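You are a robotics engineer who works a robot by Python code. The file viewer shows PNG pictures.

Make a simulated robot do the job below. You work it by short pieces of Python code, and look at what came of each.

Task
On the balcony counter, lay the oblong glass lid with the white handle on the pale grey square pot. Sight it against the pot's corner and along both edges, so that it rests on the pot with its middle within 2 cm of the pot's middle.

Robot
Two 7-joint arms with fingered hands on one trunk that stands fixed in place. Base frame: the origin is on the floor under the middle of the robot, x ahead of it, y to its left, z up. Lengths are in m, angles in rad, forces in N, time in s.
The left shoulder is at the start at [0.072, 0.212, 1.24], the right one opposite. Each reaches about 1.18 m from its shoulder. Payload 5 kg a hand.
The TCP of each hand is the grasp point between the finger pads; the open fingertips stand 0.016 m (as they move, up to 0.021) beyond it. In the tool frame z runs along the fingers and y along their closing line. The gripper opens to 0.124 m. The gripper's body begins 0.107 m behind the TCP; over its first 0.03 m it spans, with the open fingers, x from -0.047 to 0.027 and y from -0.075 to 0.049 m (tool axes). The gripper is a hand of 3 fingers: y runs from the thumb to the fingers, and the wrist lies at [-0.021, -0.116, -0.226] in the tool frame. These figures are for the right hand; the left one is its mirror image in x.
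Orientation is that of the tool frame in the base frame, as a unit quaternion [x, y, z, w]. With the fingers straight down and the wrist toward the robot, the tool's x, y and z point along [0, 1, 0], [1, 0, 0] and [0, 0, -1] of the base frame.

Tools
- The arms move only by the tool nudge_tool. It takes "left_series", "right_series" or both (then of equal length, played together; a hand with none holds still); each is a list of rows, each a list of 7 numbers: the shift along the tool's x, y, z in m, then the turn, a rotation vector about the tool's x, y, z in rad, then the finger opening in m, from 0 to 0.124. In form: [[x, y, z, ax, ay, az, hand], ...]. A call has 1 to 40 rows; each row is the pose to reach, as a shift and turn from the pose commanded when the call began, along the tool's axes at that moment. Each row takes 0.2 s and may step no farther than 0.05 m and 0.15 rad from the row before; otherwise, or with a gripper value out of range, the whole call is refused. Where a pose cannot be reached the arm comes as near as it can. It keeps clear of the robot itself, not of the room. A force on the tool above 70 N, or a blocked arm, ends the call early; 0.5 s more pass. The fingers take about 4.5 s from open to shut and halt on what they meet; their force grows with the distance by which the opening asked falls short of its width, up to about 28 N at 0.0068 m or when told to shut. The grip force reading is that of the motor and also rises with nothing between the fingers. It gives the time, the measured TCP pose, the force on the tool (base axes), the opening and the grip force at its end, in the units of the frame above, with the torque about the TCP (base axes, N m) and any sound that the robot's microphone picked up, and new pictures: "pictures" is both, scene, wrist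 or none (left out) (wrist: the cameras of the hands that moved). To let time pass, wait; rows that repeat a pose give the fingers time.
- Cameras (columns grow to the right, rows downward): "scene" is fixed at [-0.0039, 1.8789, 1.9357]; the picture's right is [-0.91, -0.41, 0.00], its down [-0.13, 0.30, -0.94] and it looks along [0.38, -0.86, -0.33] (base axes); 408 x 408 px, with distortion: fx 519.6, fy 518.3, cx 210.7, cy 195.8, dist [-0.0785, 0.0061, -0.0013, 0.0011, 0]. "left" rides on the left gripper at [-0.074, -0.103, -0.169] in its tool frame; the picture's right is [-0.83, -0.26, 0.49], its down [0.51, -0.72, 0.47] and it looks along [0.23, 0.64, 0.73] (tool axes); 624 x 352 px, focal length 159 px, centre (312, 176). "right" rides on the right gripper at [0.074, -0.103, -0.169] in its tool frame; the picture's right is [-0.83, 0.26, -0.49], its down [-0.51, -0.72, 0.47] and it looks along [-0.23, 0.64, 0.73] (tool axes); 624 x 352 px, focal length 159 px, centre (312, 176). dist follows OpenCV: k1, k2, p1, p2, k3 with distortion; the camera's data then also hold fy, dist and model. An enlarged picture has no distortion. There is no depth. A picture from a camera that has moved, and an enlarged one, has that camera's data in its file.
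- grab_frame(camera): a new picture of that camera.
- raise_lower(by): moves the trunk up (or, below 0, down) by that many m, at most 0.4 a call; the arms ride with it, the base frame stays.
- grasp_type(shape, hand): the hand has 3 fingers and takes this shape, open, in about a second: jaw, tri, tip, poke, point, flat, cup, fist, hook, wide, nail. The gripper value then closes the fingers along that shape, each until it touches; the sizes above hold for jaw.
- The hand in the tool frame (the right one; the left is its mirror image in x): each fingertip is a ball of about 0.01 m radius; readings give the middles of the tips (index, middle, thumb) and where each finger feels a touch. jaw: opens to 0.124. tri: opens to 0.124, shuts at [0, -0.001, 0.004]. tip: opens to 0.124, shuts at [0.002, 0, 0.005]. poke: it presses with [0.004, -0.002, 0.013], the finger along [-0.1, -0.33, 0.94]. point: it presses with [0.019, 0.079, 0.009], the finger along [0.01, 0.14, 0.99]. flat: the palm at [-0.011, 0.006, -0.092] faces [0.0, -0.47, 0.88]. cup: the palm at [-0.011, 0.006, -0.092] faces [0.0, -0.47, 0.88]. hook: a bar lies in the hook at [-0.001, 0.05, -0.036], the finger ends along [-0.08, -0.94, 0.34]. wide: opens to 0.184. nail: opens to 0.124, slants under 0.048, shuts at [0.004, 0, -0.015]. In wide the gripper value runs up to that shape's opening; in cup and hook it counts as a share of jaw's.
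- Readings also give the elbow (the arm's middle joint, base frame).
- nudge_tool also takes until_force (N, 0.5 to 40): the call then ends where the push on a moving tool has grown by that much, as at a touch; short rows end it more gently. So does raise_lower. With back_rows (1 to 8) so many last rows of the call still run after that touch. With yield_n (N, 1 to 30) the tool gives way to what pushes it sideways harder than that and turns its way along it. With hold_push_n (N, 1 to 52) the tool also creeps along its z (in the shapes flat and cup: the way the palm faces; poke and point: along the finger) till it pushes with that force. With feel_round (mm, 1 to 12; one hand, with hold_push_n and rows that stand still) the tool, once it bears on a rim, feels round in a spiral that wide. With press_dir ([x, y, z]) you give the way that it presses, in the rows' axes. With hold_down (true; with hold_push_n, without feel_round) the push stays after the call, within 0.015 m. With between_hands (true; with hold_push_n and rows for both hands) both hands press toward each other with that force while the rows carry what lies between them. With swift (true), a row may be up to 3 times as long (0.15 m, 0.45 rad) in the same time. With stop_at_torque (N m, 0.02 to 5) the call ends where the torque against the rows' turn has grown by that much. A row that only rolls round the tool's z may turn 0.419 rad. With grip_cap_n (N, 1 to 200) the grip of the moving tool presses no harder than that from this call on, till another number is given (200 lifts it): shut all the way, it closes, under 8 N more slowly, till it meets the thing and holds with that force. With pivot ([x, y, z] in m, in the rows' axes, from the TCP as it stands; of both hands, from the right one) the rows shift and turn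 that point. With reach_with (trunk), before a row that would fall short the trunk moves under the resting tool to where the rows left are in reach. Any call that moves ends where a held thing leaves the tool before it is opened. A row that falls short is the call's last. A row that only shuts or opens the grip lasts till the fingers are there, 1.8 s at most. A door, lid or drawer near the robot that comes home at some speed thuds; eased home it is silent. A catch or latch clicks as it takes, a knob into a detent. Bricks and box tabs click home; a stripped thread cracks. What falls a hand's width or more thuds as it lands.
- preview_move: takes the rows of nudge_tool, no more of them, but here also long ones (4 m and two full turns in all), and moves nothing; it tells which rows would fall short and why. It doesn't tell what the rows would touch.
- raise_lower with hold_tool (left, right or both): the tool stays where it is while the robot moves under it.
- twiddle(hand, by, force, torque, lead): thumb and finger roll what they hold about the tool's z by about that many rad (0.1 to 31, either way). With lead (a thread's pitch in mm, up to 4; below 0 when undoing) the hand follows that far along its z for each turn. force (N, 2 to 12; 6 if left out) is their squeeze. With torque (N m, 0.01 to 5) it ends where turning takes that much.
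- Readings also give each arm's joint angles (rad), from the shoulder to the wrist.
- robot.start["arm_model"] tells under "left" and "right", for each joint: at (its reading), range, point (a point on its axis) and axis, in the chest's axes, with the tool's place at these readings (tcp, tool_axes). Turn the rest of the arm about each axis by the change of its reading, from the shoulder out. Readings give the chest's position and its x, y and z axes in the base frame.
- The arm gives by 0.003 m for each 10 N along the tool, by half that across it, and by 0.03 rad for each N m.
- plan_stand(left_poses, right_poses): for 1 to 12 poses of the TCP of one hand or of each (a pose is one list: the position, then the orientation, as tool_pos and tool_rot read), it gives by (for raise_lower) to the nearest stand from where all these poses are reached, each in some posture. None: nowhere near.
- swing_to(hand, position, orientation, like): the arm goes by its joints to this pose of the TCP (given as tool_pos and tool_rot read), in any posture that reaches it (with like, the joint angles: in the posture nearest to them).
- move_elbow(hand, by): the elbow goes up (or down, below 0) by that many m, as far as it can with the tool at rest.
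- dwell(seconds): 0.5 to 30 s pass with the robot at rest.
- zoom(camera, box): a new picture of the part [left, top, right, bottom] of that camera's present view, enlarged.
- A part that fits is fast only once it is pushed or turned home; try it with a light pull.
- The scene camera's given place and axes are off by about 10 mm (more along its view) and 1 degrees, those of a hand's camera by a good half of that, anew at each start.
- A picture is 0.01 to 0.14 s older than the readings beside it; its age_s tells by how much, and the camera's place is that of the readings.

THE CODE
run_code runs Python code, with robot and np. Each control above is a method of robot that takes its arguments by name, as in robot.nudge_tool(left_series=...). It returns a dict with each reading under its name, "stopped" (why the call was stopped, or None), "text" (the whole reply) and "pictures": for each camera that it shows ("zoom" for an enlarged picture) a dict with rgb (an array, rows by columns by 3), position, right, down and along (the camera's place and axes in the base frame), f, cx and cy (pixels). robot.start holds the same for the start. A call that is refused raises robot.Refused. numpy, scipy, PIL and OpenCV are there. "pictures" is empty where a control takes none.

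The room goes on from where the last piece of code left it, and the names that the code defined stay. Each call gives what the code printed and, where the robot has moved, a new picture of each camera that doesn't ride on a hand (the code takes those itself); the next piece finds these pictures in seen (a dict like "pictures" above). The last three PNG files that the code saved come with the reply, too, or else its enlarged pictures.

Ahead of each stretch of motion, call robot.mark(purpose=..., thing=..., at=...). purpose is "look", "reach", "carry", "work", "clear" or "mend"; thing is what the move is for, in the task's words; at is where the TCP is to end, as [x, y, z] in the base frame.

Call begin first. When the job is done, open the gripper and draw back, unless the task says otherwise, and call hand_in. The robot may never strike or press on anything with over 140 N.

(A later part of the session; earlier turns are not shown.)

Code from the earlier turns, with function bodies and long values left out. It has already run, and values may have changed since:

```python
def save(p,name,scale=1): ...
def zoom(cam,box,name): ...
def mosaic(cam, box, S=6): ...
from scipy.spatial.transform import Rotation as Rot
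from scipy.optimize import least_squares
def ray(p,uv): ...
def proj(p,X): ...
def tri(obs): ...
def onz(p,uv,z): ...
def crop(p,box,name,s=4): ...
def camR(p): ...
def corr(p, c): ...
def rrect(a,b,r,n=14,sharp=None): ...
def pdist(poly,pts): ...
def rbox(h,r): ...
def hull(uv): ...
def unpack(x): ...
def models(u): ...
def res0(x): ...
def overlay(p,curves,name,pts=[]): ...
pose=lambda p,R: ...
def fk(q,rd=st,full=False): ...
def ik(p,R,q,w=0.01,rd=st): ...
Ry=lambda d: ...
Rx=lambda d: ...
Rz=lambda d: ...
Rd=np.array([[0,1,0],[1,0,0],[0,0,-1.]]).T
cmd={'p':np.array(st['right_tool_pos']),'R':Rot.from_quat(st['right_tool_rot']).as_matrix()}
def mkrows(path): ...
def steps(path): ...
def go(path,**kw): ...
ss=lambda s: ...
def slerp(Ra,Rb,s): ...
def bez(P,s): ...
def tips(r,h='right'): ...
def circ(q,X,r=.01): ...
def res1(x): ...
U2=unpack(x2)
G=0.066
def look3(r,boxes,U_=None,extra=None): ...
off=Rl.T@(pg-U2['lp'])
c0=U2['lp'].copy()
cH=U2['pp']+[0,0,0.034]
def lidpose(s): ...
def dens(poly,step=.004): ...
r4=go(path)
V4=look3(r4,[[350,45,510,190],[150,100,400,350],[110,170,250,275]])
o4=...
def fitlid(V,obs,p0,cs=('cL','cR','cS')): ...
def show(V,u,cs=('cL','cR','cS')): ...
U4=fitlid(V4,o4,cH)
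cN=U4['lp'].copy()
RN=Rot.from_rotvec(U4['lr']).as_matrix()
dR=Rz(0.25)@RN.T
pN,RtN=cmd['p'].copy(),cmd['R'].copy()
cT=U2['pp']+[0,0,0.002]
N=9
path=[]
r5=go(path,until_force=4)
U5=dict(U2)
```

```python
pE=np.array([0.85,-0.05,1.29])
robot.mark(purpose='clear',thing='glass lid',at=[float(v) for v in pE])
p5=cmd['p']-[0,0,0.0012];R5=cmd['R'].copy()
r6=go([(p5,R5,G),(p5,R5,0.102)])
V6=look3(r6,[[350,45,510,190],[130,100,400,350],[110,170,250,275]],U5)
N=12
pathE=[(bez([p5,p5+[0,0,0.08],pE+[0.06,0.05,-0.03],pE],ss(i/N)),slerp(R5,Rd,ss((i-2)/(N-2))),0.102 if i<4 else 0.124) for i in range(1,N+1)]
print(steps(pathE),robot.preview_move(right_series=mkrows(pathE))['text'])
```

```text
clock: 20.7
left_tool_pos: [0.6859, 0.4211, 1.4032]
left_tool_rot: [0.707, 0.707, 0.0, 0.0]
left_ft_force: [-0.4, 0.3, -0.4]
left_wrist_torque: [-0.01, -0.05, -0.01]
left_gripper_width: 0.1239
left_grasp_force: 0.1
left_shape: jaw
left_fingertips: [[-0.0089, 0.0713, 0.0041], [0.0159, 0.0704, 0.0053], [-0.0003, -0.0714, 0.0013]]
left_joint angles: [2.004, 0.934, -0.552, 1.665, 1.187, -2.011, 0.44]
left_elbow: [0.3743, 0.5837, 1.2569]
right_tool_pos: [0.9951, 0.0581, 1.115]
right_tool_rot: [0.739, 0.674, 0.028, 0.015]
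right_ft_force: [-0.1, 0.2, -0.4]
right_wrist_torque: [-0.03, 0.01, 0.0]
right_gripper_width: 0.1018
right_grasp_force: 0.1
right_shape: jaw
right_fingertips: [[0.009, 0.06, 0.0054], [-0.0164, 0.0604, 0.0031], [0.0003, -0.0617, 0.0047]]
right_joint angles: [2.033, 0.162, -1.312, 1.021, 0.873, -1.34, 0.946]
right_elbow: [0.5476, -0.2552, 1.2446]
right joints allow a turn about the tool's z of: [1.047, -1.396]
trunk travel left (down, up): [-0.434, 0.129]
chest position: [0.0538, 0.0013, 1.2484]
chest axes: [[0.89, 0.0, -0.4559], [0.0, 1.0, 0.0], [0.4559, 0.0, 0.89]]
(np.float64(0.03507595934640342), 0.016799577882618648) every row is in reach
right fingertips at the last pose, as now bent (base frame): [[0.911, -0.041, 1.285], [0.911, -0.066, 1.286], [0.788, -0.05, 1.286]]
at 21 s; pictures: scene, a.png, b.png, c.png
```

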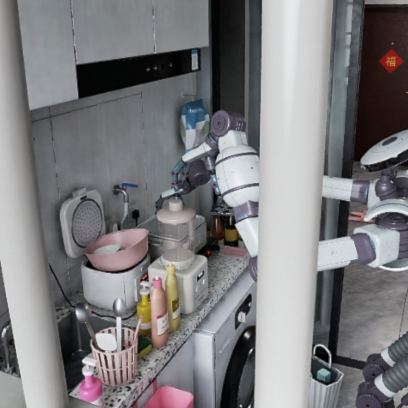

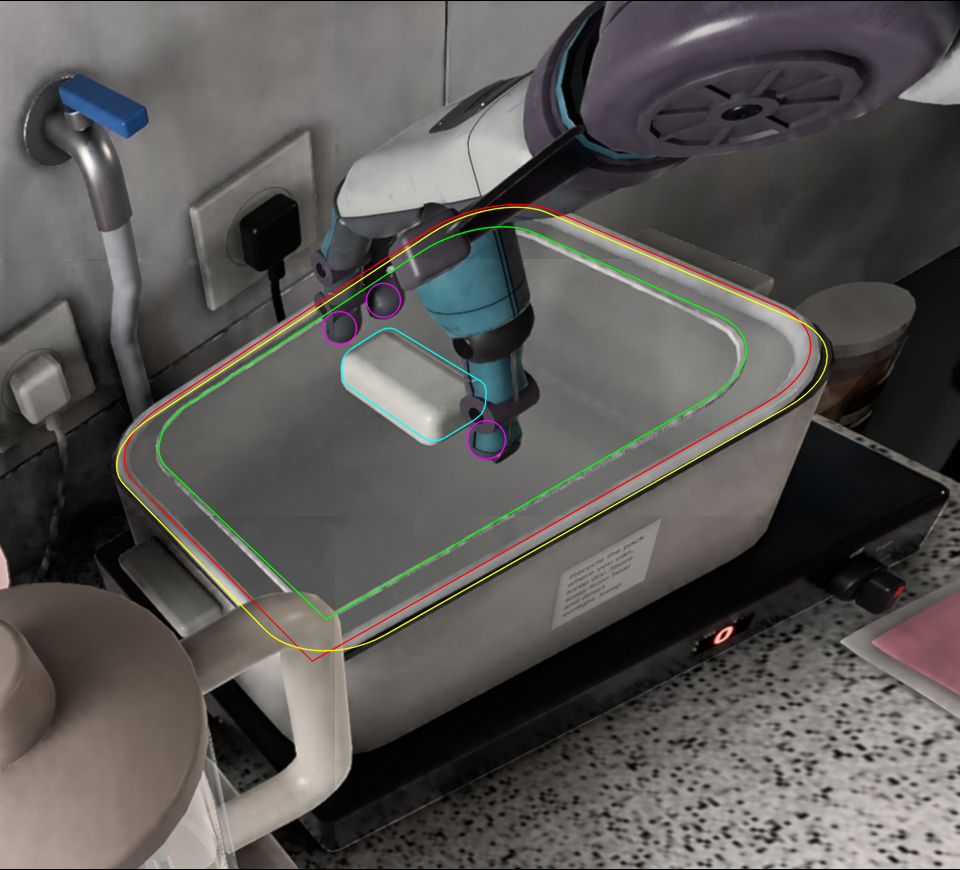

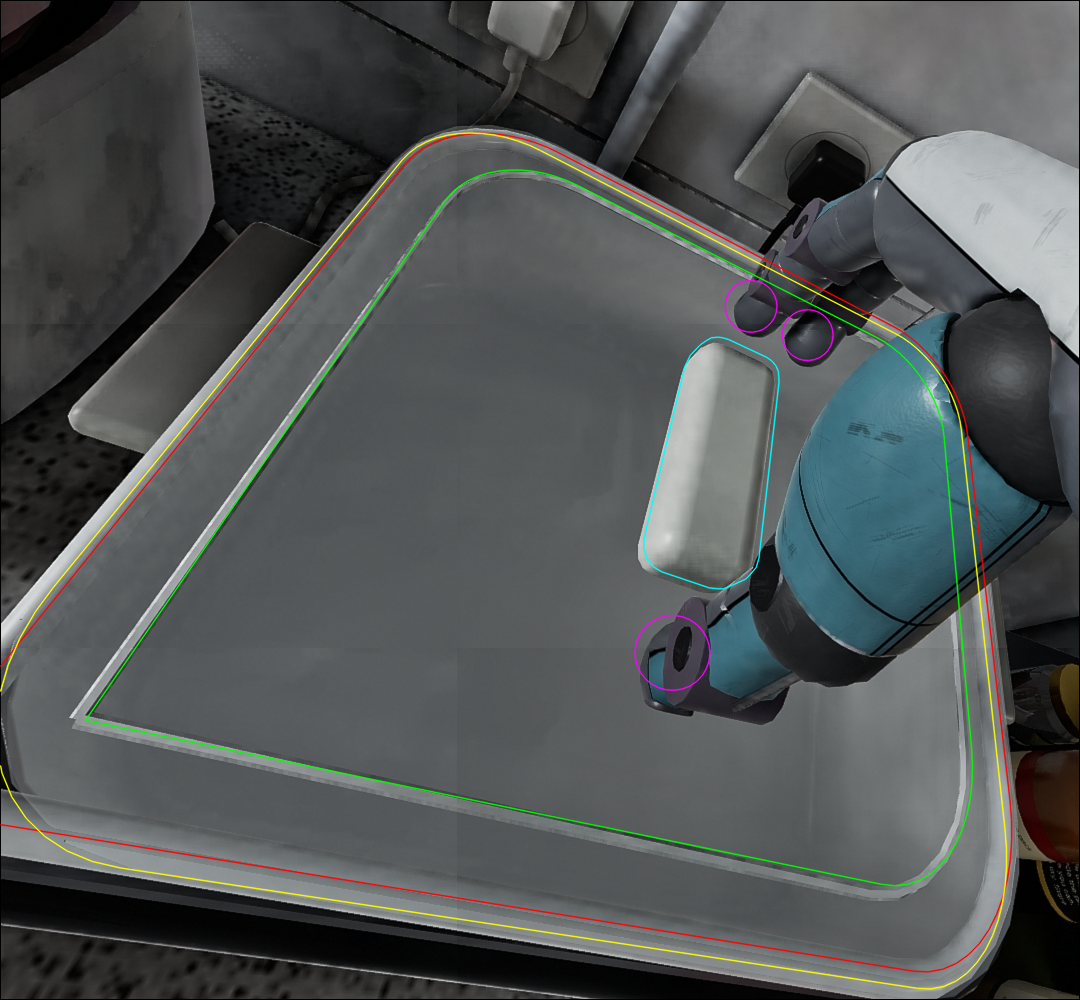

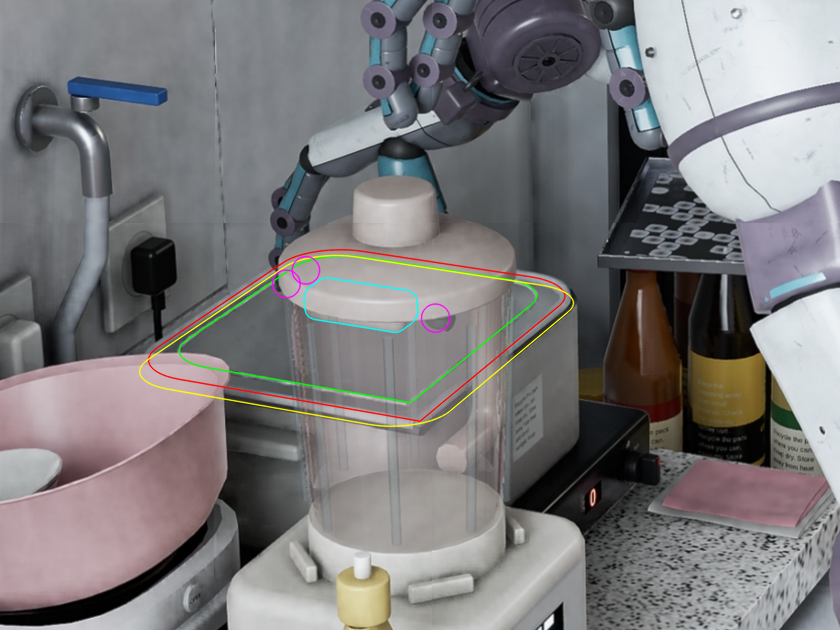

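```python
robot.mark(purpose='clear',thing='glass lid',at=[float(v) for v in pE])
r7=go(pathE)
V7=[mosaic('left',[350,45,520,215],6),mosaic('right',[110,100,380,330],4),mosaic('scene',[10,100,290,400],3)]
for p,nm in zip(V7,'abc'): save(p,nm+'.png')
```

```text
clock: 23.5
left_tool_pos: [0.686, 0.4209, 1.4032]
left_tool_rot: [0.707, 0.707, 0.0, 0.0]
left_ft_force: [0.5, 0.0, -0.7]
left_wrist_torque: [0.05, 0.02, -0.01]
left_gripper_width: 0.1239
left_grasp_force: 0.0
left_shape: jaw
left_fingertips: [[-0.0089, 0.0713, 0.0041], [0.0159, 0.0704, 0.0053], [-0.0003, -0.0714, 0.0013]]
left_joint angles: [1.997, 0.935, -0.552, 1.667, 1.189, -2.007, 0.442]
left_elbow: [0.3697, 0.5843, 1.2573]
right_tool_pos: [0.8501, -0.0498, 1.2908]
right_tool_rot: [0.706, 0.708, 0.002, 0.001]
right_ft_force: [1.1, 0.3, -1.0]
right_wrist_torque: [0.03, 0.02, -0.01]
right_gripper_width: 0.1221
right_grasp_force: 0.2
right_shape: jaw
right_fingertips: [[0.009, 0.0712, 0.0043], [-0.0161, 0.0723, 0.0051], [-0.0006, -0.0731, 0.0015]]
right_joint angles: [2.169, 0.461, -1.161, 1.473, 1.093, -1.667, 0.892]
right_elbow: [0.5071, -0.3947, 1.3096]
right joints allow a turn about the tool's z of: [1.92, -2.094]
trunk travel left (down, up): [-0.434, 0.129]
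chest position: [0.0531, -0.0002, 1.2509]
chest axes: [[0.891, 0.0, -0.454], [0.0, 1.0, 0.0001], [0.454, -0.0001, 0.891]]
at 23 s; pictures: scene, a.png, b.png, c.png
```

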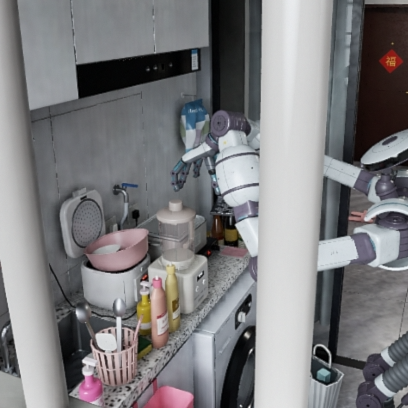

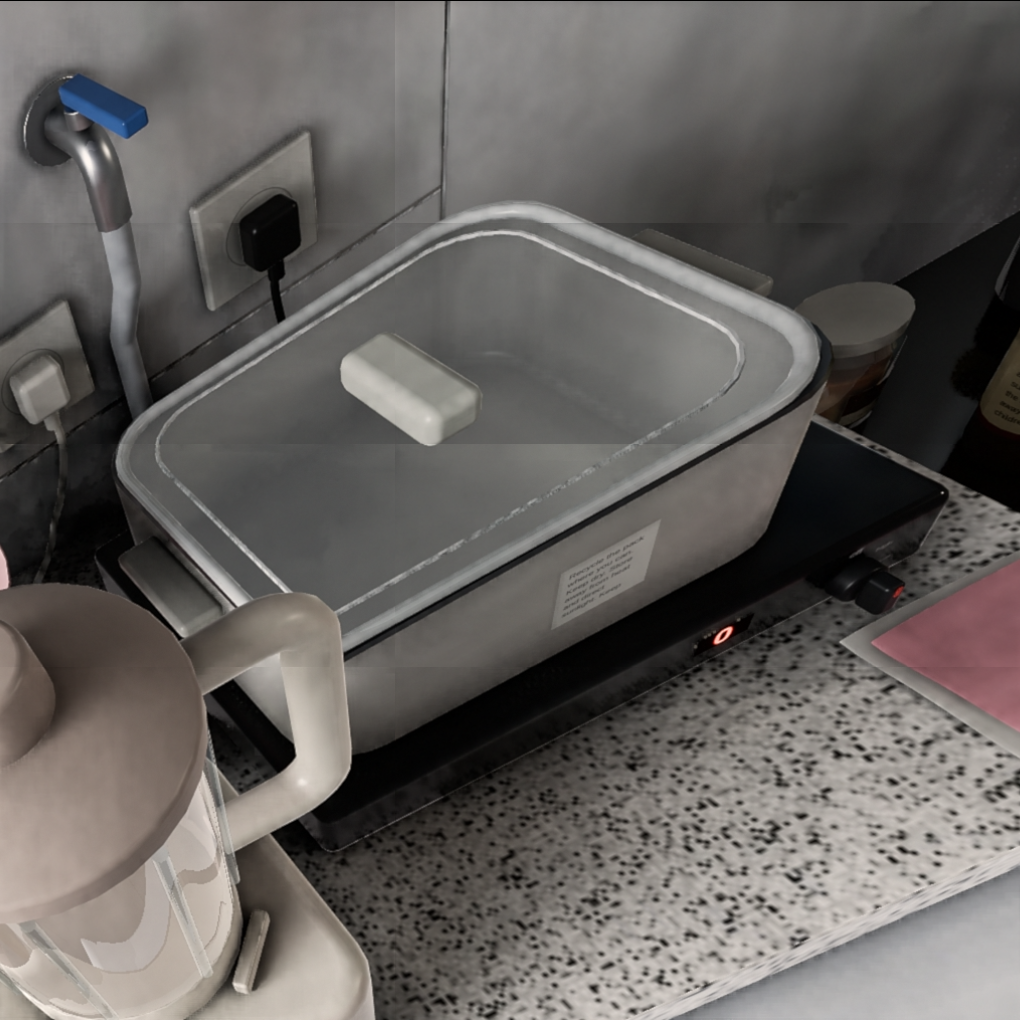

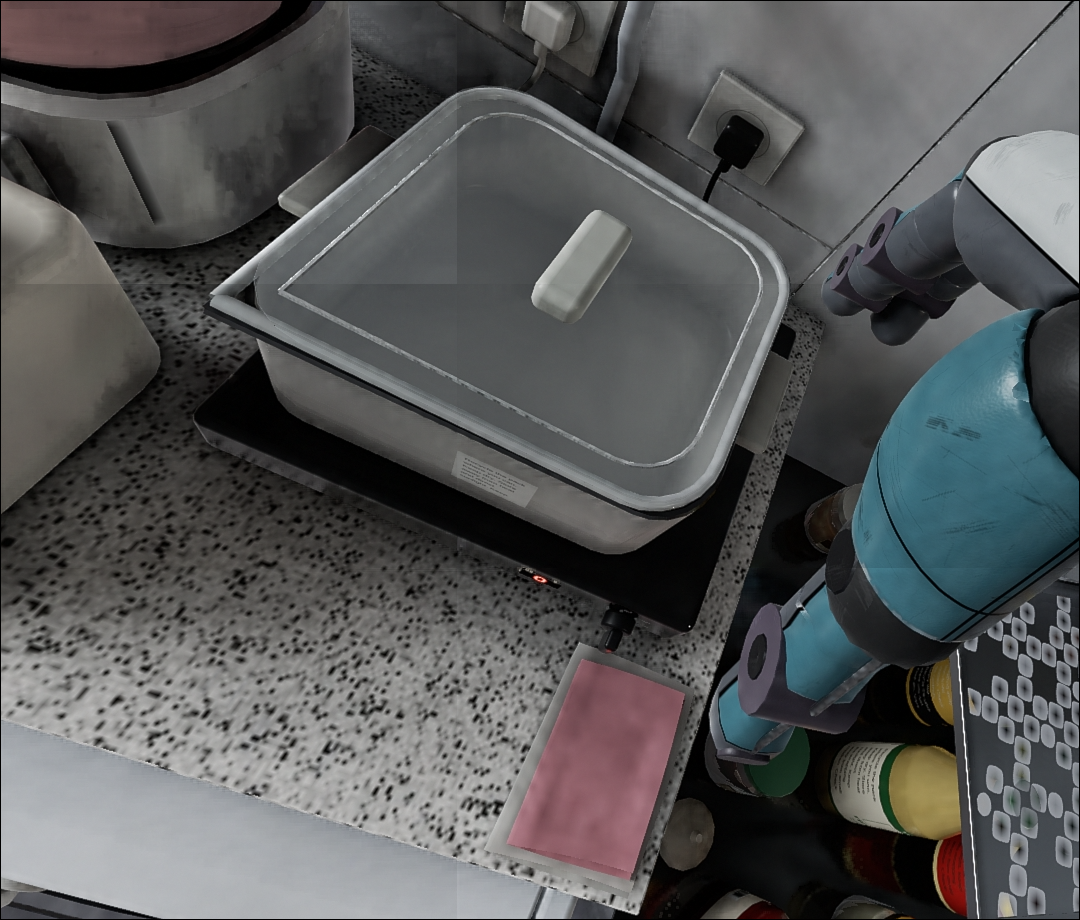

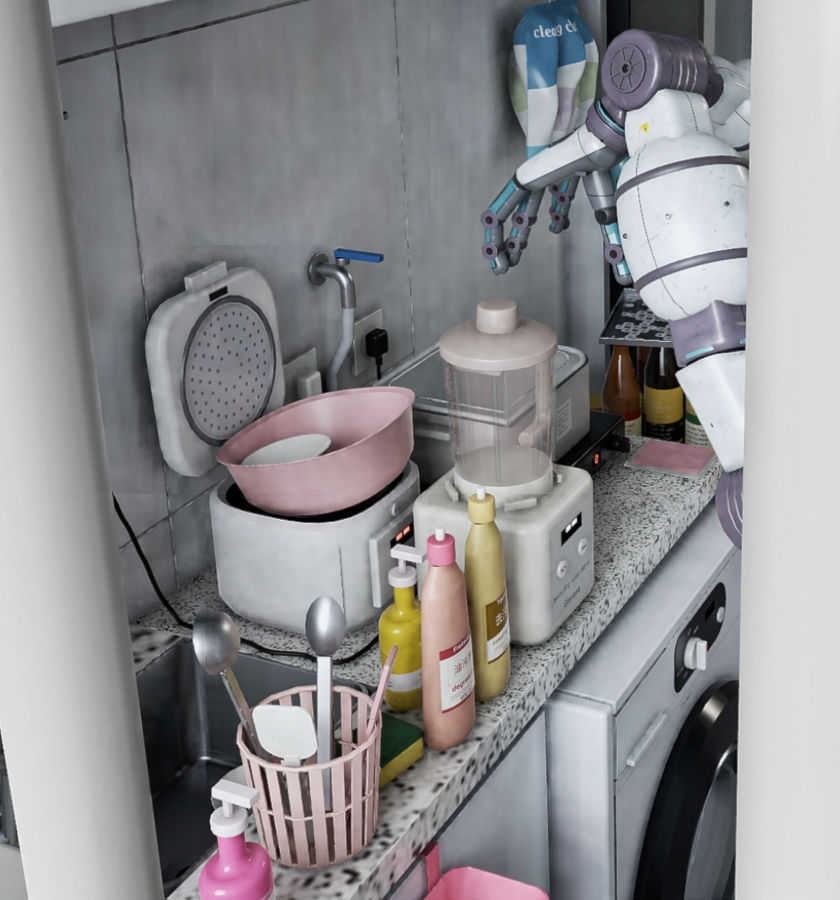

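```python
o7=[dict(inn=[(285,589),(220,525),(165,468),(158,445),(180,408),(280,345),(400,267),(460,237),(500,231),(540,242),(640,287),(720,326),(741,355),(725,388),(640,441),(520,510),(400,578)]),
dict(inn=[(281,291),(350,228),(420,165),(475,121),(505,114),(545,124),(620,170),(700,219),(748,253),(761,290),(735,350),(700,432),(672,461),(630,463),(560,431),(460,381),(360,331)]),{}]
U7=fitlid(V7,o7,U5['lp'])
print('offset from pot rim centre',U7['lp']-U2['pp'])
```

```text
lid [0.9939 0.0635 1.0888] [ 0.0739 -0.1346 -0.225 ] rms 0.6415554938181498
offset from pot rim centre [-0.0014  0.0023  0.0058]
at 23 s; pictures: none, as the robot has not moved
```

Request:
hand_in()

```text
Handed in.
```

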